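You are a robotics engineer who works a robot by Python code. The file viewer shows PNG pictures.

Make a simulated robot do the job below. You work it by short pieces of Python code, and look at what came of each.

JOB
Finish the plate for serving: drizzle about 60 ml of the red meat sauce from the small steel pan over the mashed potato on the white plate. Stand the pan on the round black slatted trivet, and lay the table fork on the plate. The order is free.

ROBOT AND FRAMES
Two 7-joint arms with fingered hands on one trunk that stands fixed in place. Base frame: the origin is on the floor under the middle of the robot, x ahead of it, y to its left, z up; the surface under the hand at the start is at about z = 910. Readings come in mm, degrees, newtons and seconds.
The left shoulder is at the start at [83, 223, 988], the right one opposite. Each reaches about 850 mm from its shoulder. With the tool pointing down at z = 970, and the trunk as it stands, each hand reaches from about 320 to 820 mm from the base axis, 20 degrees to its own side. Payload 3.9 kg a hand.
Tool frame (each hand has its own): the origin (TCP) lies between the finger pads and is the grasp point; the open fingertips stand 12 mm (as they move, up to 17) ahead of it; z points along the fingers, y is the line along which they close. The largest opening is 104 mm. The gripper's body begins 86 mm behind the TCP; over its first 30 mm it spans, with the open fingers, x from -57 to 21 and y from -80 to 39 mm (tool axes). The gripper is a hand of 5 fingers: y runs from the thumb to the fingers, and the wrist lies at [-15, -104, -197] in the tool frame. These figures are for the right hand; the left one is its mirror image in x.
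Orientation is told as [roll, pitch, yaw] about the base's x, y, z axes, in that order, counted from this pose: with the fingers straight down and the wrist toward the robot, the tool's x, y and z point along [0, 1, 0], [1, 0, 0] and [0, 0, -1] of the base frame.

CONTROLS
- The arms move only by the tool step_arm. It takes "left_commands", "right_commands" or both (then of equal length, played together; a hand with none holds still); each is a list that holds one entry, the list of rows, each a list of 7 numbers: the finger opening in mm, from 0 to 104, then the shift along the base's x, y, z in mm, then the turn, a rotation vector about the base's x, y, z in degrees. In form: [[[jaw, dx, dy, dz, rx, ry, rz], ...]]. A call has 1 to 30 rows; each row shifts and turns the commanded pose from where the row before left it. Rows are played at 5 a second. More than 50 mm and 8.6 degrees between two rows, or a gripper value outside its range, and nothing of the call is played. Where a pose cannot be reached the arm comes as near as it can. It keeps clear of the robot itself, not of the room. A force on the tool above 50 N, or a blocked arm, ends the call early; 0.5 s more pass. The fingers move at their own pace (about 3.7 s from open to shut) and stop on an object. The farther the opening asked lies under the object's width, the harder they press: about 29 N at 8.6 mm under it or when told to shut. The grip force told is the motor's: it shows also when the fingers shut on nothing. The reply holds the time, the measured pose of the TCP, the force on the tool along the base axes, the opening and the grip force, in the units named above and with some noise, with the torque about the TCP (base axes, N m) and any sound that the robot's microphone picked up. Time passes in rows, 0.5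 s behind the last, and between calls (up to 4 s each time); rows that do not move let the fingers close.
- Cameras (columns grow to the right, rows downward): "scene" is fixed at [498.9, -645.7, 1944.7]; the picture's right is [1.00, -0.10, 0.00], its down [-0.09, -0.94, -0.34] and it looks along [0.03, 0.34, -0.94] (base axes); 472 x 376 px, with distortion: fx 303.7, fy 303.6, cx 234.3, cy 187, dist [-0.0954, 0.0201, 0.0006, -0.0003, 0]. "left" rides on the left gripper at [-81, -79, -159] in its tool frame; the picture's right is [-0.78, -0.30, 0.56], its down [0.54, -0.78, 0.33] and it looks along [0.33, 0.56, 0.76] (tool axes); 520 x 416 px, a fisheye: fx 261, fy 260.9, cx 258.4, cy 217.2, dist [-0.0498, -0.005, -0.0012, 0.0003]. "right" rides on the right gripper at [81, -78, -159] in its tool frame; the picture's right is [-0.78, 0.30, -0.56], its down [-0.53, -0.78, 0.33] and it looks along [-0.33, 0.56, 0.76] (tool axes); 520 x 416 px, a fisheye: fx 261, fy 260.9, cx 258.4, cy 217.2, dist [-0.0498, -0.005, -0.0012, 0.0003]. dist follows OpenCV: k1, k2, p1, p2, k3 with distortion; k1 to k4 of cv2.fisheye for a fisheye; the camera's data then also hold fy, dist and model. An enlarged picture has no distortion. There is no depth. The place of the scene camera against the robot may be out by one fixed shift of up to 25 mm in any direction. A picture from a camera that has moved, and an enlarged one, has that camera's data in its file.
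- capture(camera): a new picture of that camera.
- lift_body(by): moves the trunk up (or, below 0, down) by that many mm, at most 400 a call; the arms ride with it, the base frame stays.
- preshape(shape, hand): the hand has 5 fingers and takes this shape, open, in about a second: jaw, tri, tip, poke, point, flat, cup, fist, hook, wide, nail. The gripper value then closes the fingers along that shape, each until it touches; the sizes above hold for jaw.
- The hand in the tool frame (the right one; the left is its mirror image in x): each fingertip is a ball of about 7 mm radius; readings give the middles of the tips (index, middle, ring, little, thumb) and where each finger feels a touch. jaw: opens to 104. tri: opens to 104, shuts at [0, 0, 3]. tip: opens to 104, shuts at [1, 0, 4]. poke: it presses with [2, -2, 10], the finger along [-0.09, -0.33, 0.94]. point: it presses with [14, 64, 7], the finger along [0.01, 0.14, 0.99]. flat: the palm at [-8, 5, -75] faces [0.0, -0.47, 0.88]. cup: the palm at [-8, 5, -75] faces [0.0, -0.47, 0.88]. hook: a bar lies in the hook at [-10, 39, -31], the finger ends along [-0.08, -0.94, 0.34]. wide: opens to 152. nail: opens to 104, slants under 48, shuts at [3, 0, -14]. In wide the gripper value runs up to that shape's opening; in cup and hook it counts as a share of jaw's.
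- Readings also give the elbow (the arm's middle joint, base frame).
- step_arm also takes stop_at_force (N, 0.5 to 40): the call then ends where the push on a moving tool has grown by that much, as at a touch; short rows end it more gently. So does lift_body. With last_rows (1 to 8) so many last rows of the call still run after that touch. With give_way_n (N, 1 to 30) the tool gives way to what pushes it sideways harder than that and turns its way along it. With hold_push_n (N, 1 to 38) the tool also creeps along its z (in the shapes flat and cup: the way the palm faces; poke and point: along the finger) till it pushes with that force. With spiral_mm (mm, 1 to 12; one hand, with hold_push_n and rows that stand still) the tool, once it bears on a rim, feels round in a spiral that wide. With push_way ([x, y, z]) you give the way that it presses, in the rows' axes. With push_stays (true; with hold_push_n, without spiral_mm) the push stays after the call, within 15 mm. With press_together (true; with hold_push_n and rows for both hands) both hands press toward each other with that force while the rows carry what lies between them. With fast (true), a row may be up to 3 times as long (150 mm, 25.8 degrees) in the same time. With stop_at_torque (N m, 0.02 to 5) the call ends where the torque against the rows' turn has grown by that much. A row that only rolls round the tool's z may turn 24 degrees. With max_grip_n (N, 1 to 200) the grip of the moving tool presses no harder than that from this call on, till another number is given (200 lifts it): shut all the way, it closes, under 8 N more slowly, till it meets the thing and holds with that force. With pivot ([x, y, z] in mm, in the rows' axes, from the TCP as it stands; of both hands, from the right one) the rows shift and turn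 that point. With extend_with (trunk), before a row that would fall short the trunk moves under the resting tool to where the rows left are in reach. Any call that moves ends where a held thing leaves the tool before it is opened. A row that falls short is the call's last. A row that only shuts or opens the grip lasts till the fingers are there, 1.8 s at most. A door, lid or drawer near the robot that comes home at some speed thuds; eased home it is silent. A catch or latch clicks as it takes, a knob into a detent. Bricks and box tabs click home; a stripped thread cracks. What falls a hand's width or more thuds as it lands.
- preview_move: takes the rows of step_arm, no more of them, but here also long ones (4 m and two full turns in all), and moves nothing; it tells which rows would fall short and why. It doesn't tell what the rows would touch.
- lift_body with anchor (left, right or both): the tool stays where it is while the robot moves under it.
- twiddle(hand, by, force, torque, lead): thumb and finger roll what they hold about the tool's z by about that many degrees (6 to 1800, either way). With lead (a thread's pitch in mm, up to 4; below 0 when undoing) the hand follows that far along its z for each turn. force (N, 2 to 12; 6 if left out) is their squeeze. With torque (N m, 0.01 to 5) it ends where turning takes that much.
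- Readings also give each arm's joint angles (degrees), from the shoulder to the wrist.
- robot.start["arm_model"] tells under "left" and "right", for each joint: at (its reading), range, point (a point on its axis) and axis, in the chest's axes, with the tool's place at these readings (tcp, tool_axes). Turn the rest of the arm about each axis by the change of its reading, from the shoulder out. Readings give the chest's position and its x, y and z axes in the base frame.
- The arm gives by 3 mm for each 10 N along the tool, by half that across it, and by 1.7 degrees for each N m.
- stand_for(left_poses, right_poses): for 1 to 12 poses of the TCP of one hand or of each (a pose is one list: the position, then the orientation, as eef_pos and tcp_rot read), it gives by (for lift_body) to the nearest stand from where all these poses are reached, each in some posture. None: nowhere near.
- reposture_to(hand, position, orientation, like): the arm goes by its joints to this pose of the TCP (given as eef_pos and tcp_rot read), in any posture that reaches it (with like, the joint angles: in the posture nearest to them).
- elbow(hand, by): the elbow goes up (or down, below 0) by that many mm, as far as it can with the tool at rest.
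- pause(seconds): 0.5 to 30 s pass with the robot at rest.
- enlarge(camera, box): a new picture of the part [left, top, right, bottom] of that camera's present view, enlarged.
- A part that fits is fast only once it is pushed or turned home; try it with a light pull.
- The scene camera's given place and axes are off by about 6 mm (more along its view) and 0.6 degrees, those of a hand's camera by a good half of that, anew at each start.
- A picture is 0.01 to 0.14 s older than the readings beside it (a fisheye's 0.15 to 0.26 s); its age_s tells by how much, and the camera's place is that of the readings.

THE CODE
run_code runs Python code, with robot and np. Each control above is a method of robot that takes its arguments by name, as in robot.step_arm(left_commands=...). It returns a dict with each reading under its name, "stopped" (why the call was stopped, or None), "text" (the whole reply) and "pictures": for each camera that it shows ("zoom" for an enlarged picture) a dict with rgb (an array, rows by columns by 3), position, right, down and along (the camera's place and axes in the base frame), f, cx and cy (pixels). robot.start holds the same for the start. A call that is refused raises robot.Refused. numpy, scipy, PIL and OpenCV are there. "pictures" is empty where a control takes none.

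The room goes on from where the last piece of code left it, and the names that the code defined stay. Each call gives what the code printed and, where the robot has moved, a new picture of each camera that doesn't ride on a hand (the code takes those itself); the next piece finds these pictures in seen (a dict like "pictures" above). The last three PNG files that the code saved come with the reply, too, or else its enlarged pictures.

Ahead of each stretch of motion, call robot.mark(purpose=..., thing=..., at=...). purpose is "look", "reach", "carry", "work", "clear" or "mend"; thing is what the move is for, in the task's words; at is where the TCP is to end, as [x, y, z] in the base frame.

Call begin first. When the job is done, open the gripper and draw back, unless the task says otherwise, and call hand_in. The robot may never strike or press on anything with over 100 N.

Request:
begin()

```text
The code runs in /workdir/runs/start0.
time_s: 0.0
left_eef_pos: [367.0, -44.8, 1148.4]
left_tcp_rot: [0.2, 0.2, -0.1]
left_contact_force: [-0.1, -0.1, 0.7]
left_ft_torque: [0.0, -0.01, -0.04]
left_gripper_width: 103.4
left_gripper_force: 0.1
left_shape: jaw
left_fingertips: [[-6.2, 57.9, 3.8], [10.5, 59.5, 3.2], [28.0, 59.7, 0.0], [42.6, 56.7, -19.1], [-0.6, -58.4, 2.4]]
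left_joint angles: [148.8, 6.7, -65.4, 90.2, 97.8, -115.2, 86.7]
left_elbow: [313.7, 243.7, 1222.2]
right_eef_pos: [322.6, -466.3, 1159.0]
right_tcp_rot: [0.1, 0.1, 0.1]
right_contact_force: [-0.2, 0.6, -0.1]
right_ft_torque: [0.0, -0.02, 0.01]
right_gripper_width: 103.9
right_gripper_force: 0.1
right_shape: jaw
right_fingertips: [[6.1, 58.7, 2.2], [-11.3, 59.5, 3.1], [-27.7, 58.4, 0.3], [-42.8, 57.3, -18.9], [0.0, -59.1, 2.4]]
right_joint angles: [47.2, 120.0, 14.4, 91.0, 120.3, -97.4, 8.0]
right_elbow: [6.5, -503.9, 1140.6]
trunk travel left (down, up): [-121.0, 270.0]
chest position: [45.1, -2.3, 997.7]
chest axes: [[0.9667, 0.0002, -0.2559], [0.0004, 1.0, 0.0022], [0.2559, -0.0022, 0.9667]]
at 0 s; pictures: scene
```

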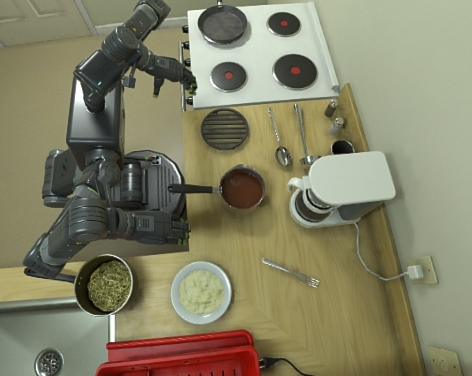

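```python
import numpy as np, cv2
from PIL import Image
print(robot.start.keys())
print(robot.start['arm_model'])
p=robot.start['pictures']['scene']
print({k:v for k,v in p.items() if k!='rgb'})
def save(p,n): Image.fromarray(p['rgb']).save(n)
r=robot.enlarge(camera='scene',box=[150,90,350,250]); z1=r['pictures']['zoom']; save(z1,'z1.png'); print(r['text'],z1['rgb'].shape,{k:v for k,v in z1.items() if k!='rgb'})
r=robot.enlarge(camera='scene',box=[150,210,350,370]); z2=r['pictures']['zoom']; save(z2,'z2.png')
L=robot.capture(camera='left')['pictures']['left'];R=robot.capture(camera='right')['pictures']['right']
print({k:v for k,v in L.items() if k!='rgb'});print({k:v for k,v in R.items() if k!='rgb'})
Image.fromarray(np.hstack([L['rgb'],R['rgb']])).save('lr.png')
```

```text
dict_keys(['stopped', 'text', 'time_s', 'left_eef_pos', 'left_tcp_rot', 'left_contact_force', 'left_ft_torque', 'left_gripper_width', 'left_gripper_force', 'left_shape', 'left_fingertips', 'left_joint angles', 'left_elbow', 'right_eef_pos', 'right_tcp_rot', 'right_contact_force', 'right_ft_torque', 'right_gripper_width', 'right_gripper_force', 'right_shape', 'right_fingertips', 'right_joint angles', 'right_elbow', 'trunk travel left (down, up)', 'chest position', 'chest axes', 'pictures', 'arm_model'])
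{'left': {'at': [148.79, 6.72, -65.36, 90.15, 97.78, -115.18, 86.72], 'range': [[-66.0, 170.0], [-23.0, 147.0], [-147.0, 147.0], [2.0, 144.0], [-164.0, 164.0], [-115.0, 115.0], [-172.0, 172.0]], 'point': [[39.2, 155.7, 0.1], [39.2, 225.2, 0.0], [89.8, 236.8, 83.5], [201.6, 246.0, 284.5], [182.5, 161.0, 331.1], [120.0, -24.5, 394.2], [163.3, -24.7, 360.2]], 'axis': [[-0.0006, -1.0, 0.0021], [-0.8557, 0.0016, 0.5175], [-0.514, -0.1185, -0.8496], [0.8028, -0.4155, -0.4277], [0.3036, 0.9022, -0.3064], [-0.6172, -0.0588, -0.7846], [-0.7861, 0.0029, 0.6181]], 'slides': [False, False, False, False, False, False, False], 'tcp': [271.4, -40.2, 230.2], 'tool_axes': [[0.0013, 1.0, -0.0031], [0.9667, -0.0004, 0.2558], [0.2558, -0.0033, -0.9667]]}, 'right': {'at': [47.19, 119.97, 14.37, 90.99, 120.26, -97.39, 8.03], 'range': [[-66.0, 170.0], [-23.0, 147.0], [-147.0, 147.0], [2.0, 144.0], [-164.0, 164.0], [-115.0, 115.0], [-172.0, 172.0]], 'point': [[39.0, -151.4, 0.8], [39.0, -220.9, 0.9], [2.9, -306.0, 34.4], [-71.3, -501.9, 129.8], [-29.5, -505.6, 219.2], [74.6, -476.7, 394.2], [117.9, -476.8, 360.2]], 'axis': [[-0.0006, -1.0, 0.0021], [-0.679, -0.0012, -0.7341], [-0.3672, -0.8654, 0.341], [-0.7843, 0.4852, 0.3867], [0.5063, 0.1404, 0.8508], [0.0855, -0.99, 0.1125], [0.7859, -0.0024, -0.6184]], 'slides': [False, False, False, False, False, False, False], 'tcp': [226.0, -462.3, 230.1], 'tool_axes': [[0.0008, 1.0, -0.0028], [0.9668, -0.0001, 0.2555], [0.2555, -0.0029, -0.9668]]}}
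{'position': array([ 498.9, -645.7, 1944.7]), 'right': array([ 0.9953, -0.0965,  0.    ]), 'down': array([-0.0907, -0.9362, -0.3395]), 'along': array([ 0.0328,  0.3379, -0.9406]), 'f': 303.7, 'cx': 234.3, 'cy': 187.0, 'fy': 303.6, 'dist': array([-0.0954,  0.0201,  0.0006, -0.0003,  0.    ]), 'model': 'radial', 'age_s': 0.095}
2.30 times; it has an f, cx and cy of its own (376, 472, 3) {'position': array([ 498.9, -645.7, 1944.7]), 'right': array([ 0.9953, -0.0965,  0.    ]), 'down': array([-0.0907, -0.9362, -0.3395]), 'along': array([ 0.0328,  0.3379, -0.9406]), 'f': 698.4, 'cx': 198.2, 'cy': 228.7, 'age_s': 0.095}
{'position': array([ 288.6, -126.9, 1307.8]), 'right': array([-0.2963, -0.7759, -0.557 ]), 'down': array([-0.7767,  0.5352, -0.3323]), 'along': array([ 0.5559,  0.3341, -0.7612]), 'f': 261.0, 'cx': 258.4, 'cy': 217.2, 'fy': 260.9, 'dist': array([-0.0498, -0.005 , -0.0012,  0.0003]), 'model': 'fisheye', 'age_s': 0.232}
{'position': array([ 244.2, -386.4, 1317.4]), 'right': array([ 0.297 , -0.7777,  0.554 ]), 'down': array([-0.7772, -0.534 , -0.3328]), 'along': array([ 0.5547, -0.3317, -0.7631]), 'f': 261.0, 'cx': 258.4, 'cy': 217.2, 'fy': 260.9, 'dist': array([-0.0498, -0.005 , -0.0012,  0.0003]), 'model': 'fisheye', 'age_s': 0.182}
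at 0 s; pictures: z1.png, z2.png, lr.png
```

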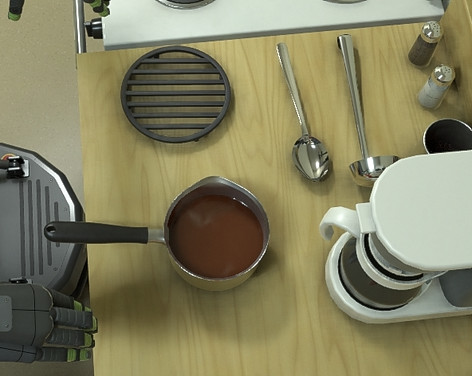

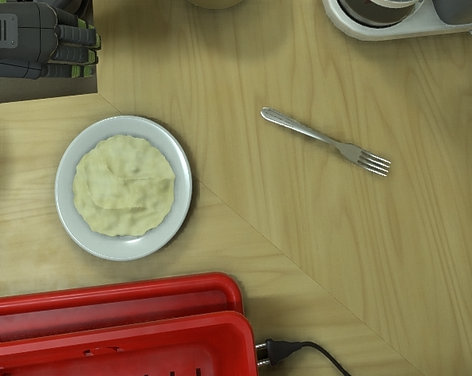

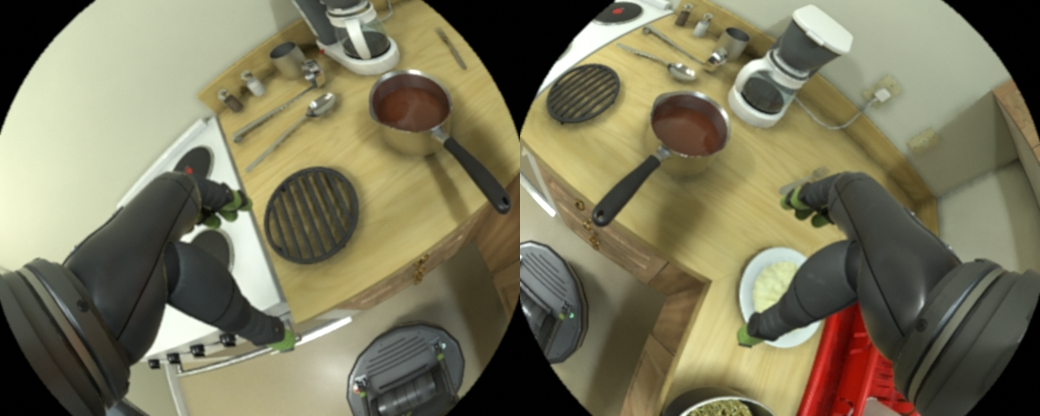

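```python
def zoom(cam,box,n=None,scale=2):
    z=robot.enlarge(camera=cam,box=box)['pictures']['zoom']
    if n:
        im=Image.fromarray(z['rgb']); im=im.resize((im.width*scale,im.height*scale),Image.BICUBIC); im.save(n)
    return z
def info(z): return {k:(np.round(v,4).tolist() if isinstance(v,np.ndarray) else v) for k,v in z.items() if k!='rgb'}
zs=zoom('scene',[160,140,280,236],'a.png')
zl=zoom('left',[345,50,520,225],'b.png')
zr=zoom('right',[60,70,230,235],'c.png')
for z in (zs,zl,zr): print(z['rgb'].shape,info(z))
```

```text
(376, 472, 3) {'position': [498.9, -645.7, 1944.7], 'right': [0.9953, -0.0965, 0.0], 'down': [-0.0907, -0.9362, -0.3395], 'along': [0.0328, 0.3379, -0.9406], 'f': 1181.4, 'cx': 292.3, 'cy': 184.2, 'age_s': 0.095}
(520, 520, 3) {'position': [288.6, -126.9, 1307.8], 'right': [-0.2963, -0.7759, -0.557], 'down': [-0.7767, 0.5352, -0.3323], 'along': [0.5559, 0.3341, -0.7612], 'f': 236.4, 'cx': 12.8, 'cy': 506.9, 'age_s': 0.232}
(520, 520, 3) {'position': [244.2, -386.4, 1317.4], 'right': [0.297, -0.7777, 0.554], 'down': [-0.7772, -0.534, -0.3328], 'along': [0.5547, -0.3317, -0.7631], 'f': 452.5, 'cx': 569.3, 'cy': 450.8, 'age_s': 0.182}
at 0 s; pictures: a.png, b.png, c.png
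```

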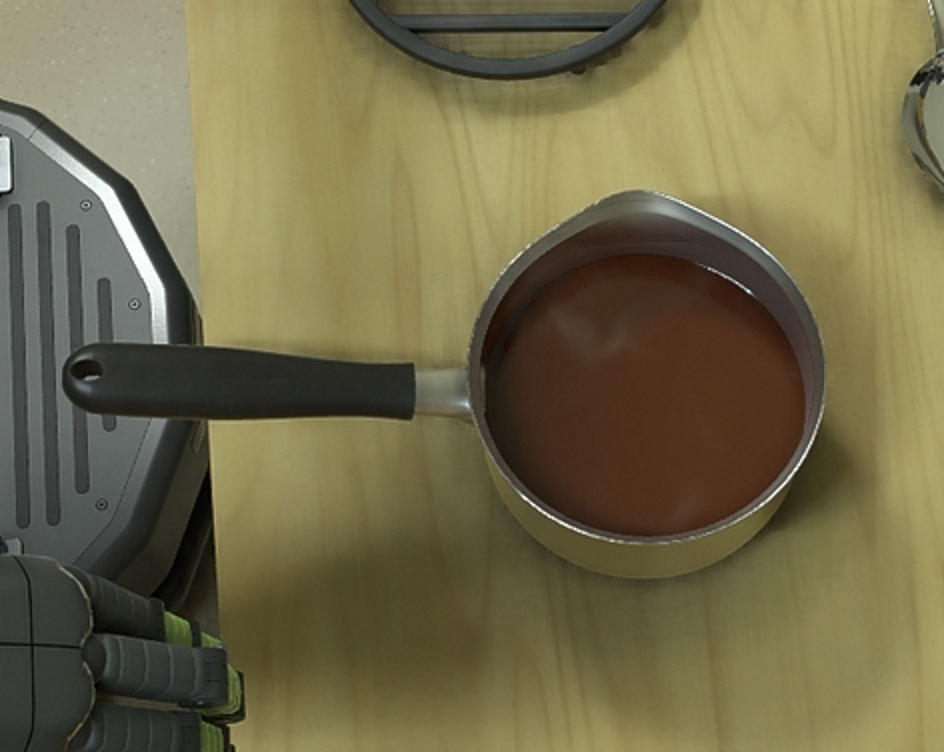

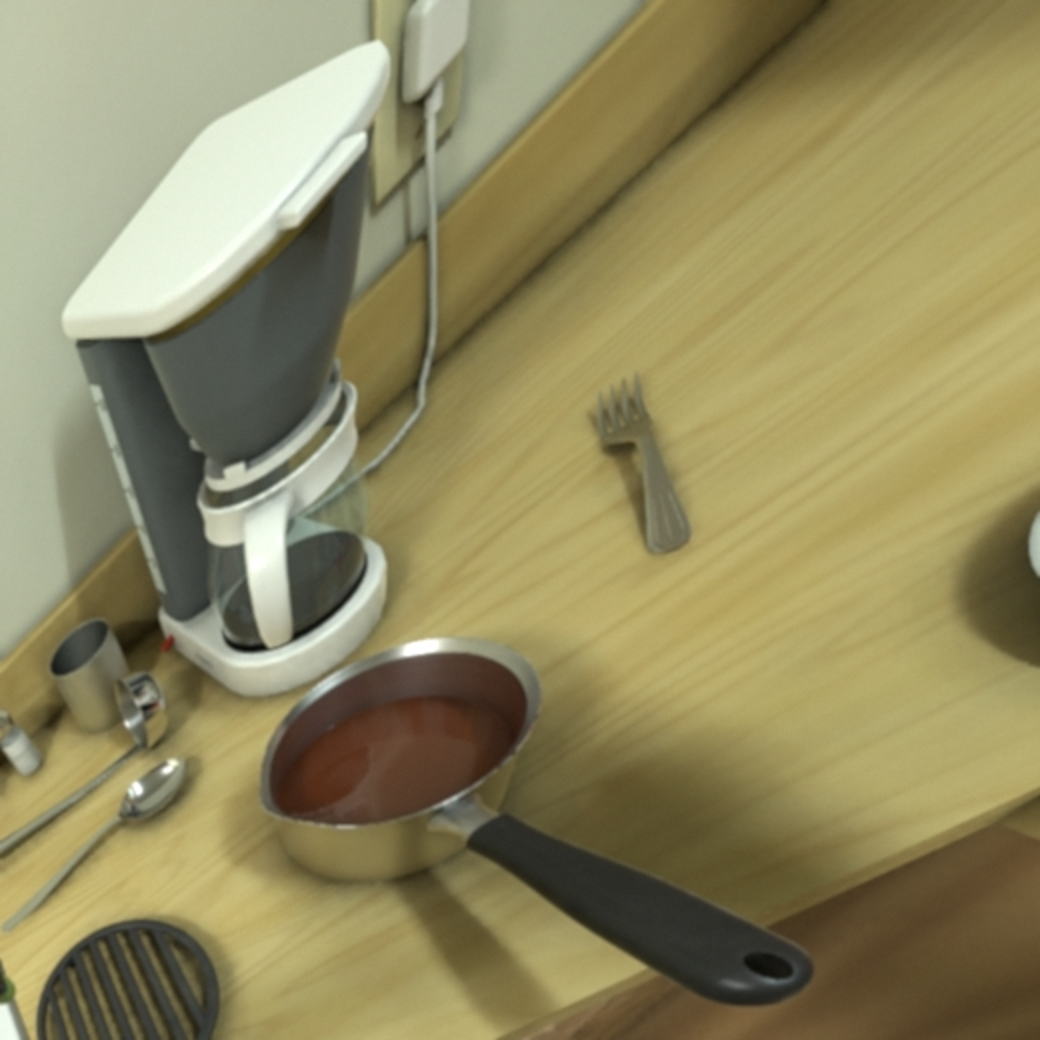

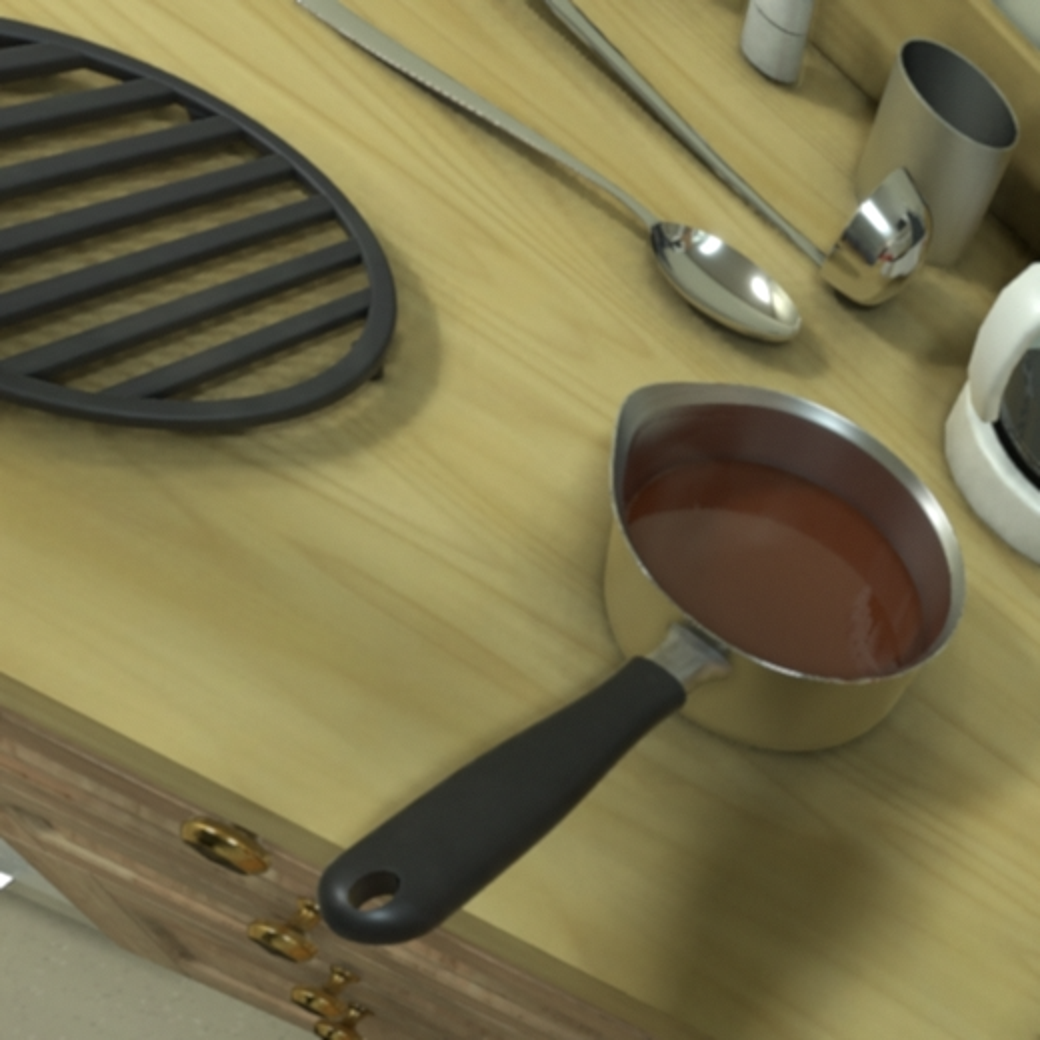

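```python
def ray(z,u,v,s=1):
    if s!=1: u=(u+0.5)/s-0.5; v=(v+0.5)/s-0.5
    if 'dist' in z and z.get('model')=='fisheye':
        K=np.array([[z['f'],0,z['cx']],[0,z['fy'],z['cy']],[0,0,1.]])
        x,y=cv2.fisheye.undistortPoints(np.array([[[u,v]]],float),K,np.array(z['dist']))[0,0]
    elif 'dist' in z:
        K=np.array([[z['f'],0,z['cx']],[0,z['fy'],z['cy']],[0,0,1.]])
        x,y=cv2.undistortPoints(np.array([[[u,v]]],float),K,np.array(z['dist']))[0,0]
    else: x=(u-z['cx'])/z['f']; y=(v-z['cy'])/z['f']
    d=x*z['right']+y*z['down']+z['along']
    return np.array(z['position'],float),d/np.linalg.norm(d)
def proj(z,P,s=1):
    P=np.atleast_2d(P)-z['position']
    c=np.stack([P@z['right'],P@z['down'],P@z['along']],1)
    if 'dist' in z:
        K=np.array([[z['f'],0,z['cx']],[0,z['fy'],z['cy']],[0,0,1.]])
        if z['model']=='fisheye': uv=cv2.fisheye.projectPoints(c[None],np.zeros(3),np.zeros(3),K,np.array(z['dist']))[0][0]
        else: uv=cv2.projectPoints(c,np.zeros(3),np.zeros(3),K,np.array(z['dist']))[0][:,0]
    else: uv=np.stack([c[:,0]/c[:,2]*z['f']+z['cx'],c[:,1]/c[:,2]*z['f']+z['cy']],1)
    return (uv+0.5)*s-0.5
def tri(*rays):
    A=np.zeros((3,3));b=np.zeros(3)
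    for o,d in rays:
        M=np.eye(3)-np.outer(d,d);A+=M;b+=M@o
    P=np.linalg.solve(A,b)
    return np.round(P,1),[round(float(np.linalg.norm(np.cross(P-o,d))),1) for o,d in rays]
def onz(r,h): o,d=r; return np.round(o+d*(h-o[2])/d[2],1)
print('hole',tri(ray(zl,768,965,2),ray(zr,374,890,2)),tri(ray(zl,768,965,2),ray(zr,374,890,2),ray(zs,87,370,2)))
P=tri(ray(zl,768,965,2),ray(zr,374,890,2))[0]; print(onz(ray(zs,87,370,2),P[2]))
print('neck',tri(ray(zl,483,825,2),ray(zr,662,673,2)));P=tri(ray(zl,483,825,2),ray(zr,662,673,2))[0]; print(onz(ray(zs,415,386,2),P[2]))
zs2=zoom('scene',[250,235,330,300],'a.png')
zs3=zoom('scene',[160,255,250,330],'b.png')
zs4=zoom('scene',[185,95,270,165],'c.png')
```

```text
hole (array([ 321.9, -302.6, 1009. ]), [1.2, 1.2]) (array([ 322.1, -298.5, 1015.4]), [2.1, 5.7, 6.3])
[ 322.8 -289.8 1009. ]
neck (array([ 457.3, -309.8,  969.2]), [0.2, 0.2])
[ 458.  -296.   969.2]
at 0 s; pictures: a.png, b.png, c.png
```

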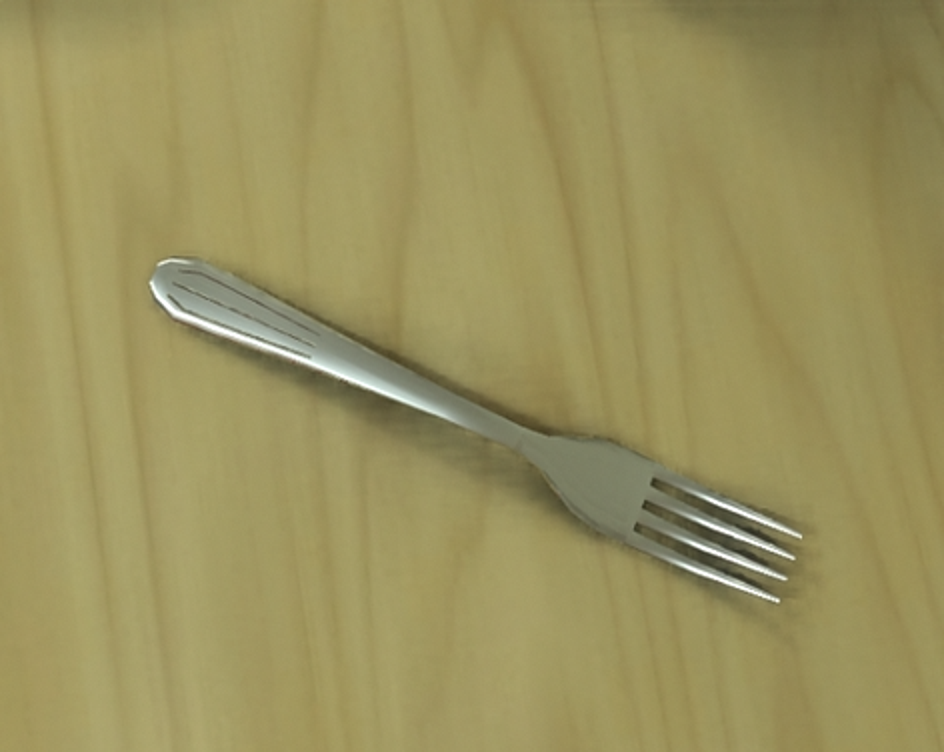

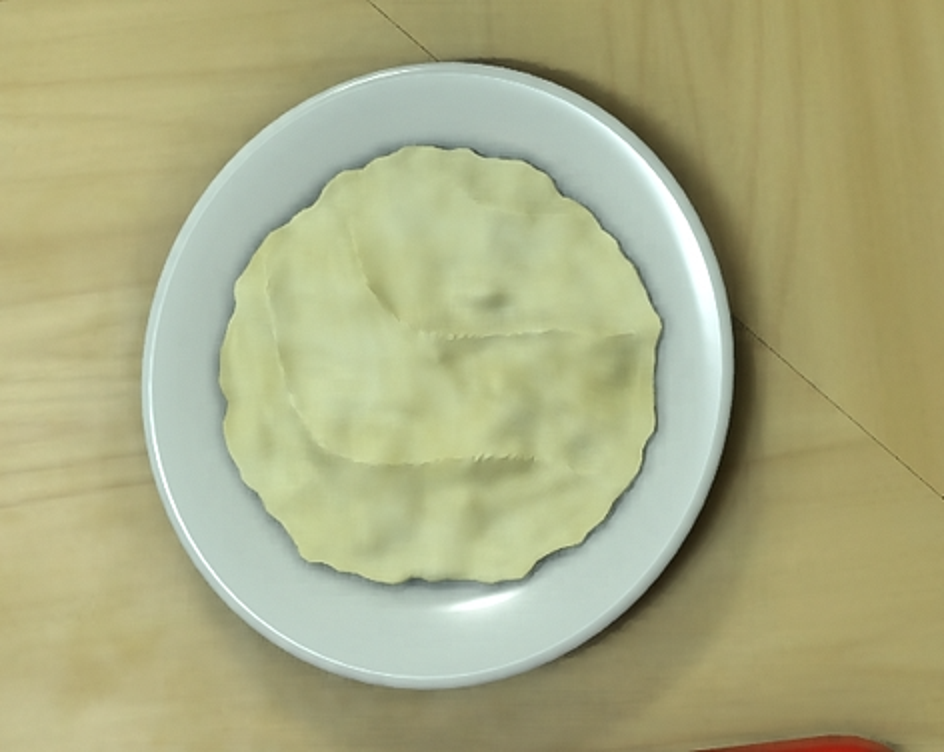

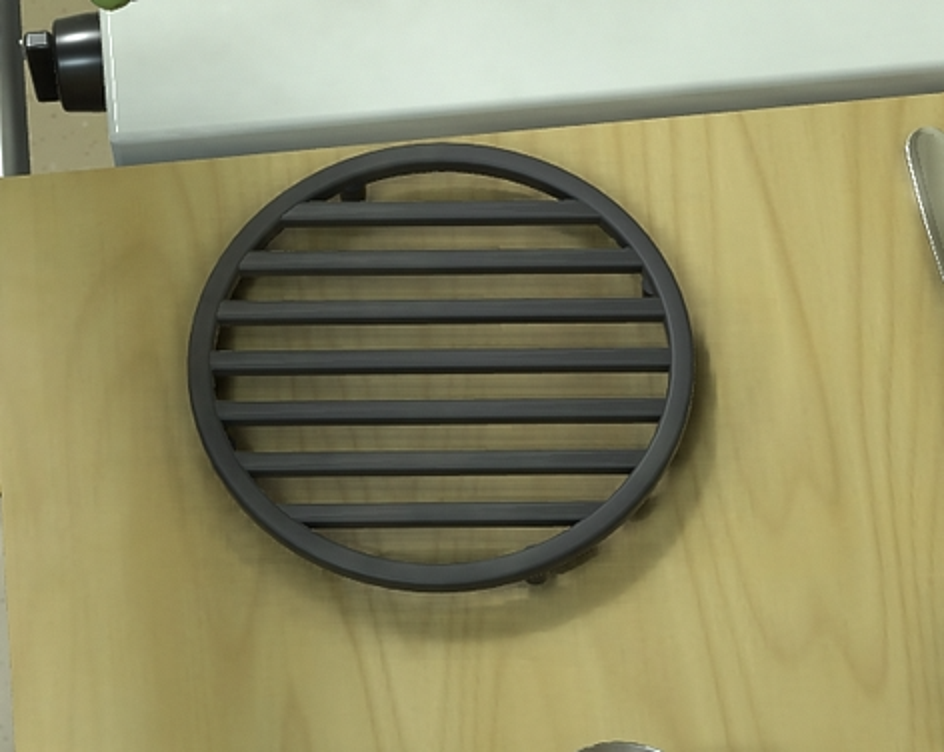

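```python
zl2=zoom('left',[250,150,380,280],'a.png')
zr2=zoom('right',[15,40,125,150],'b.png')
zr3=zoom('right',[170,230,310,370],'c.png')
```

```text
at 0 s; pictures: a.png, b.png, c.png
```

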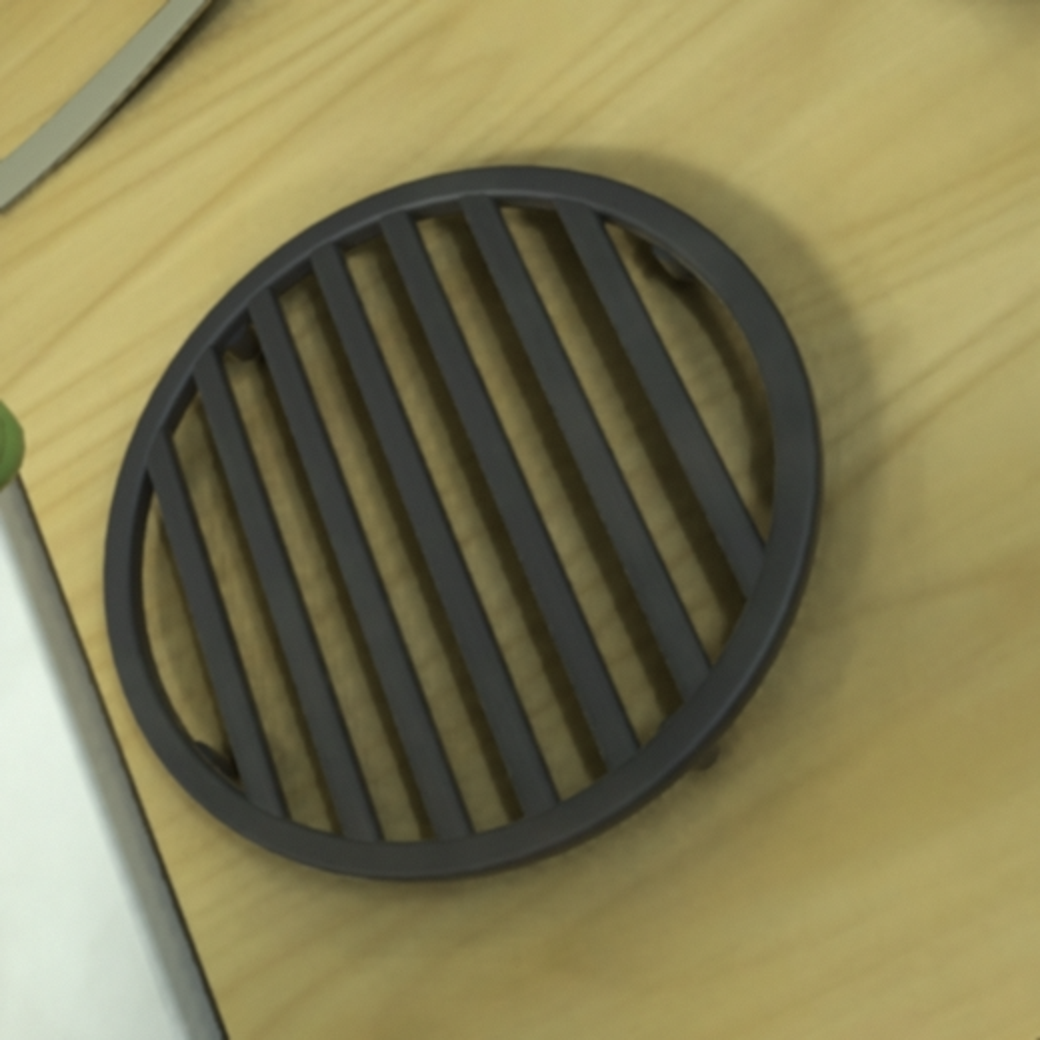

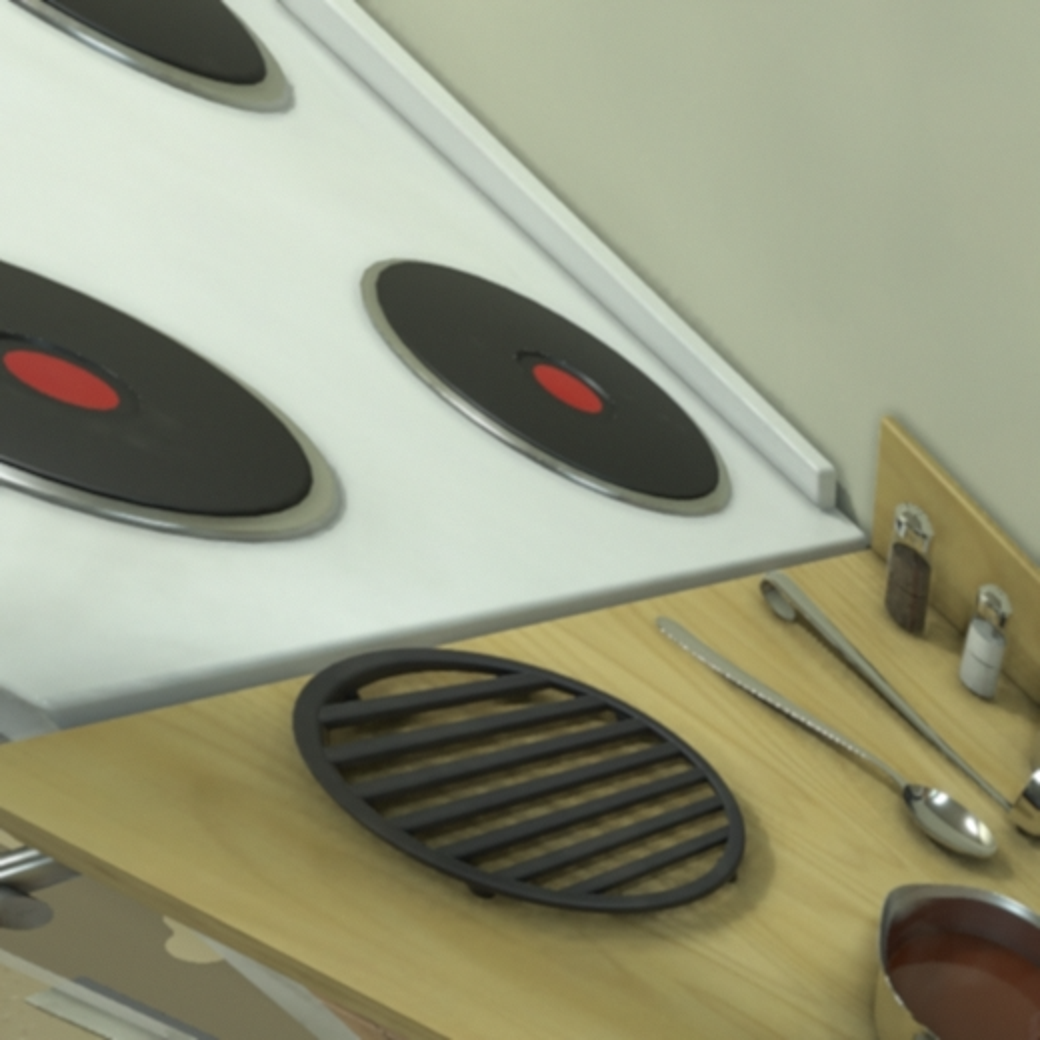

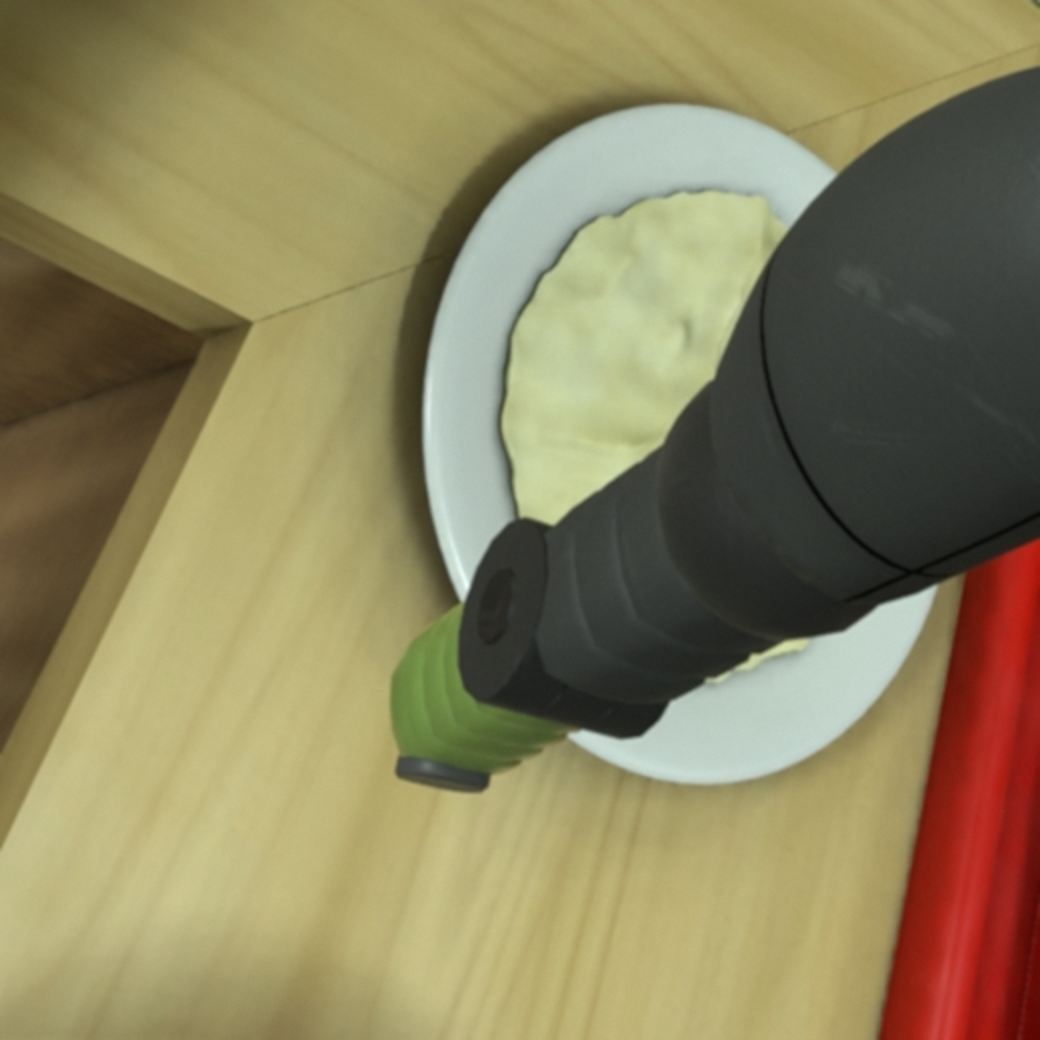

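```python
from scipy.optimize import least_squares
def circ(z,pts,h,s=2):
    P=np.array([onz(ray(z,u,v,s),h) for u,v in pts])[:,:2]
    A=np.c_[2*P,np.ones(len(P))];b=(P**2).sum(1);x=np.linalg.lstsq(A,b,rcond=None)[0]
    r=np.sqrt(x[2]+x[0]**2+x[1]**2)
    return np.round([x[0],x[1],r,np.std(np.linalg.norm(P-x[:2],axis=1))],1)
tl=[(520,165),(700,228),(823,460),(105,580),(400,880),(230,290),(160,755),(370,197),(143,415)]
tr=[(400,648),(293,720),(745,835),(620,718-22),(690,745),(510,660),(320,668),(620,906),(380,832)]
ts=[(440,142),(188,365),(694,360),(440,587),(260,210),(620,207),(265,520),(620,518)]
for h in (900,910,920,930,940): print('trivet',h,circ(zl2,tl,h),circ(zr2,tr,h),circ(zs4,ts,h))
pl=[(440,638),(515,652),(541,695),(520,752),(400,819),(330,826),(280,817),(360,662)]
pr=[(965,590),(940,500),(870,435),(930,660),(850,682),(770,668),(660,592),(630,545)]
ps=[(468,370),(826,375),(650,544),(520,492),(780,488),(805,295),(488,295)]
for h in (960,970,975,980,990): print('rim',h,circ(zl,pl,h),circ(zr,pr,h),circ(zs,ps,h))
print('spoon end',tri(ray(zs4,920,130,2),ray(zr2,660,620,2)))
print('corner',tri(ray(zr3,252,322,2),ray(z2,97,93,1)))
for h in (880,890,900,910): print(h,onz(ray(zr3,252,322,2),h),onz(ray(z2,97,93,1),h))
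qr=[(670,103),(423,410),(470,235),(560,135),(790,137),(450,570),(700,784),(600,757),(850,727),(925,620)]
qs=[(440,62),(142,385),(734,350),(430,688),(230,160),(650,155),(230,605),(650,590)]
for h in (900,910,920,930): print('plate',h,circ(zr3,qr,h),circ(zs3,qs,h))
# ortho views at different heights
def ortho(z,h,x0,x1,y0,y1,res=1.0):
    xs=np.arange(x0,x1,res);ys=np.arange(y1,y0,-res);X,Y=np.meshgrid(xs,ys)
    uv=proj(z,np.c_[X.ravel(),Y.ravel(),np.full(X.size,h)].astype(float)).astype(np.float32)
    return cv2.remap(z['rgb'],uv[:,0].reshape(X.shape),uv[:,1].reshape(X.shape),cv2.INTER_CUBIC)
za=zoom('left',[235,50,355,180],'a.png');zb=zoom('right',[90,5,230,100],'b.png')
```

```text
trivet 900 [ 5.313e+02 -4.480e+01  9.600e+01  5.000e-01] [535.  -32.6  95.1   1. ] [520.8 -19.6  93.9   0.6]
trivet 910 [ 5.253e+02 -4.680e+01  9.370e+01  5.000e-01] [528.1 -41.1  92.8   1. ] [ 5.206e+02 -2.560e+01  9.300e+01  5.000e-01]
trivet 920 [ 5.194e+02 -4.880e+01  9.130e+01  5.000e-01] [521.1 -49.6  90.5   0.9] [520.4 -31.6  92.1   0.6]
trivet 930 [ 5.134e+02 -5.080e+01  8.900e+01  5.000e-01] [514.1 -58.1  88.2   0.9] [ 5.201e+02 -3.760e+01  9.120e+01  5.000e-01]
trivet 940 [ 5.075e+02 -5.280e+01  8.660e+01  5.000e-01] [507.1 -66.6  86.    0.9] [ 5.199e+02 -4.360e+01  9.030e+01  5.000e-01]
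rim 960 [ 570.  -327.4   82.5    1.7] [ 574.  -312.    81.6    1. ] [ 5.605e+02 -2.951e+02  7.940e+01  2.000e-01]
rim 970 [ 561.9 -321.6   80.1    1.7] [ 564.8 -314.1   79.3    1. ] [ 5.599e+02 -2.987e+02  7.860e+01  2.000e-01]
rim 975 [ 557.9 -318.8   78.9    1.7] [ 560.2 -315.1   78.2    1. ] [ 5.595e+02 -3.005e+02  7.820e+01  2.000e-01]
rim 980 [ 553.8 -315.9   77.7    1.6] [ 555.6 -316.2   77.     1. ] [ 5.592e+02 -3.022e+02  7.780e+01  2.000e-01]
rim 990 [ 545.8 -310.1   75.4    1.6] [ 546.3 -318.2   74.8    1. ] [ 5.586e+02 -3.059e+02  7.700e+01  2.000e-01]
spoon end (array([712.2,  49.4, 904.3]), [8.3, 8.3])
corner (array([ 358.8, -491.8,  911.6]), [2.7, 2.7])
880 [ 365.7 -502.1  880. ] [ 356.4 -485.2  880. ]
890 [ 362.9 -499.4  890. ] [ 357.8 -486.7  890. ]
900 [ 360.1 -496.8  900. ] [ 359.1 -488.2  900. ]
910 [ 357.4 -494.1  910. ] [ 360.5 -489.7  910. ]
plate 900 [ 4.004e+02 -6.465e+02  1.020e+02  2.000e-01] [ 3.911e+02 -6.253e+02  9.990e+01  6.000e-01]
plate 910 [ 3.966e+02 -6.402e+02  9.960e+01  2.000e-01] [ 3.921e+02 -6.256e+02  9.900e+01  6.000e-01]
plate 920 [ 3.929e+02 -6.340e+02  9.710e+01  2.000e-01] [ 3.932e+02 -6.257e+02  9.800e+01  6.000e-01]
plate 930 [ 3.892e+02 -6.278e+02  9.470e+01  2.000e-01] [ 3.942e+02 -6.259e+02  9.710e+01  6.000e-01]
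at 0 s; pictures: a.png, b.png
```

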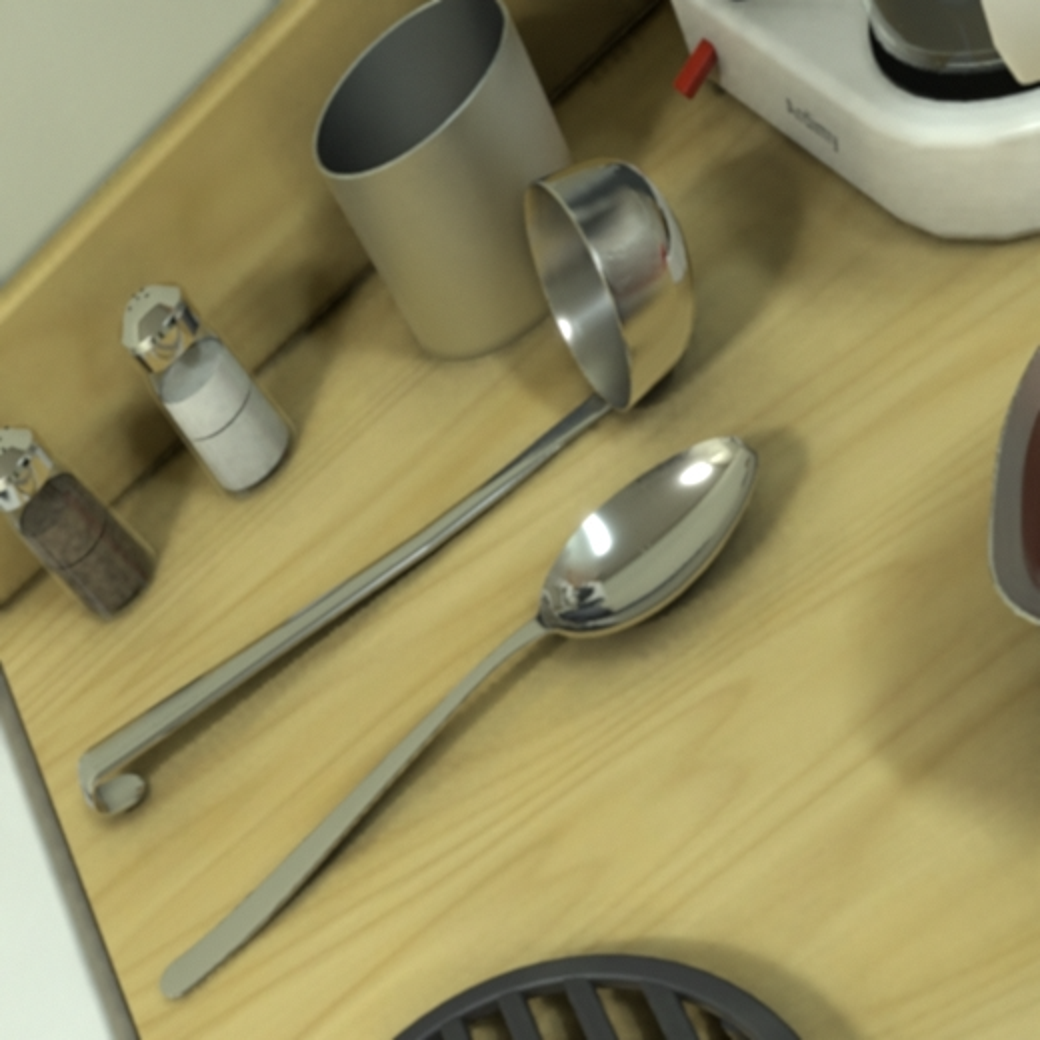

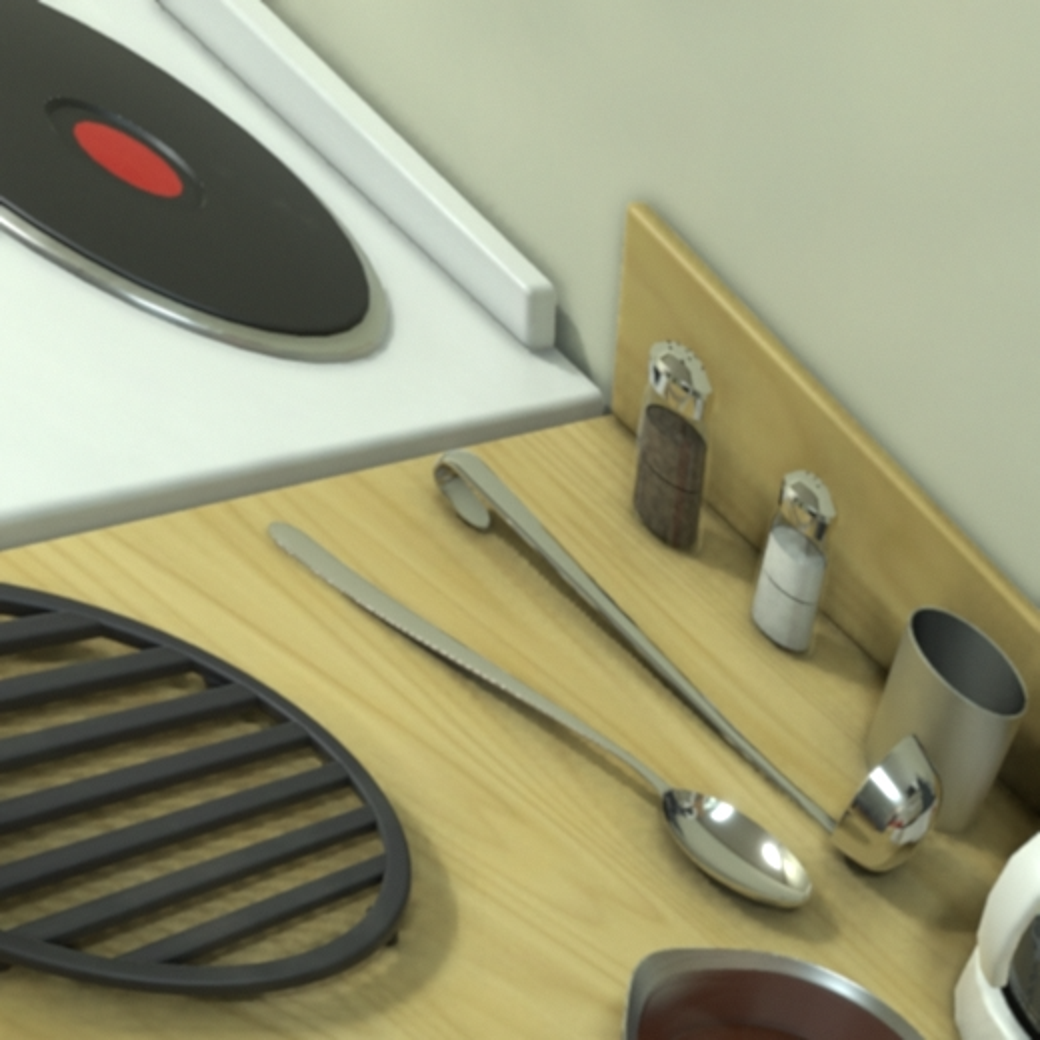

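```python
np.set_printoptions(suppress=True,precision=2,linewidth=150)
print('spoon end',tri(ray(za,168,992,2),ray(zb,271,526,2)))
print('spoon neck',tri(ray(za,540,622,2),ray(zb,666,792,2)))
print('ladle neck',tri(ray(za,606,400,2),ray(zb,832,832,2)))
print('spout',tri(ray(za,1000,590,2),ray(zb,640,957,2)), onz(ray(zs,640,190,2),979))
# sauce edge
sl=[(285,770),(320,733),(370,706),(430,697),(480,705),(515,730)]
sr=[(635,495),(670,468),(720,460),(780,472),(850,510),(900,565),(920,620)]
ss=[(493,370),(520,315),(570,273),(640,255),(700,264),(752,293),(790,340),(805,390)]
for h in (930,935,940,945,950,955): print('sauce',h,circ(zl,sl,h),circ(zr,sr,h),circ(zs,ss,h))
bl=[(285,848),(310,871),(360,882),(420,871),(455,853)]
br=[(605,600),(620,645),(700,722),(750,744),(800,752),(850,738),(885,712)]
bs=[(520,520),(570,560),(650,578),(720,560),(770,520)]
for h in (895,900,905,910): print('bottom',h,circ(zl,bl,h),circ(zr,br,h),circ(zs,bs,h))
# handle outline in scene
for u,v1,v2 in [(100,343,414),(150,344,417),(200,346,419),(250,350,418),(300,357,417),(350,362,416),(410,363,419)]:
    h=1005-(u-87)/(415-87)*42
    a=onz(ray(zs,u,v1,2),h);b=onz(ray(zs,u,v2,2),h);print(u,(a+b)/2,np.linalg.norm(a-b))
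print('fork end',onz(ray(zs2,152,277,2),902),onz(ray(zl,672,550,2),902),'tines',onz(ray(zs2,791,569,2),910),onz(ray(zl,618,383,2),910),'neck',onz(ray(zs2,520,438,2),912),onz(ray(zl,643,440,2),912))
zf=zoom('left',[420,15,485,80],'a.png');zf2=zoom('right',[245,155,320,215],'b.png')
```

```text
spoon end (array([706.1,  36.3, 907.5]), [0.3, 0.3])
spoon neck (array([ 720.7, -150.2,  922.6]), [0.6, 0.6])
ladle neck (array([ 792.6, -212.3,  920.6]), [0.8, 0.8])
spout (array([ 558.1, -231.9,  982.9]), [2.3, 2.3]) [ 565.2 -216.6  979. ]
sauce 930 [ 558.  -318.3   76.4    1.2] [ 560.7 -313.5   71.7    0.6] [ 561.  -299.5   72.     0.1]
sauce 935 [ 554.4 -315.8   75.4    1.2] [ 556.7 -314.4   70.7    0.5] [ 560.7 -301.1   71.6    0.1]
sauce 940 [ 550.8 -313.2   74.4    1.1] [ 552.6 -315.3   69.9    0.5] [ 560.4 -302.9   71.3    0.1]
sauce 945 [ 547.3 -310.7   73.3    1.1] [ 548.5 -316.3   68.9    0.5] [ 560.1 -304.6   70.9    0.1]
sauce 950 [ 543.7 -308.2   72.4    1.1] [ 544.4 -317.2   68.     0.5] [ 559.7 -306.3   70.6    0.1]
sauce 955 [ 540.2 -305.7   71.3    1.1] [ 540.4 -318.2   67.1    0.5] [ 559.4 -308.    70.2    0.1]
bottom 895 [ 561.2 -321.6   75.3    0.2] [ 563.5 -314.    73.3    0.7] [ 560.4 -298.6   74.3    0. ]
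bottom 900 [ 557.8 -319.2   74.3    0.2] [ 559.7 -314.8   72.4    0.7] [ 560.1 -300.2   74.     0. ]
bottom 905 [ 554.4 -316.7   73.2    0.2] [ 555.9 -315.7   71.6    0.7] [ 559.7 -302.    73.5    0.1]
bottom 910 [ 551.2 -314.4   72.4    0.2] [ 552.1 -316.6   70.6    0.7] [ 559.5 -303.5   73.2    0. ]
100 [ 327.1  -291.95 1003.3 ] 31.910029771217676
150 [ 347.1 -292.5  996.9] 33.02181097396083
200 [ 367.35 -293.1   990.5 ] 33.22544205875972
250 [ 387.95 -293.45  984.1 ] 31.136152620386504
300 [ 408.7 -294.6  977.7] 27.646337913003926
350 [ 429.8  -295.35  971.3 ] 24.95135266874327
410 [ 455.45 -296.05  963.6 ] 26.169065707434054
fork end [ 604.2 -539.4  902. ] [ 598.7 -551.6  902. ] tines [ 777.5 -640.4  910. ] [ 767.6 -656.8  910. ] neck [ 704.8 -596.7  912. ] [ 694.8 -611.8  912. ]
at 0 s; pictures: a.png, b.png
```

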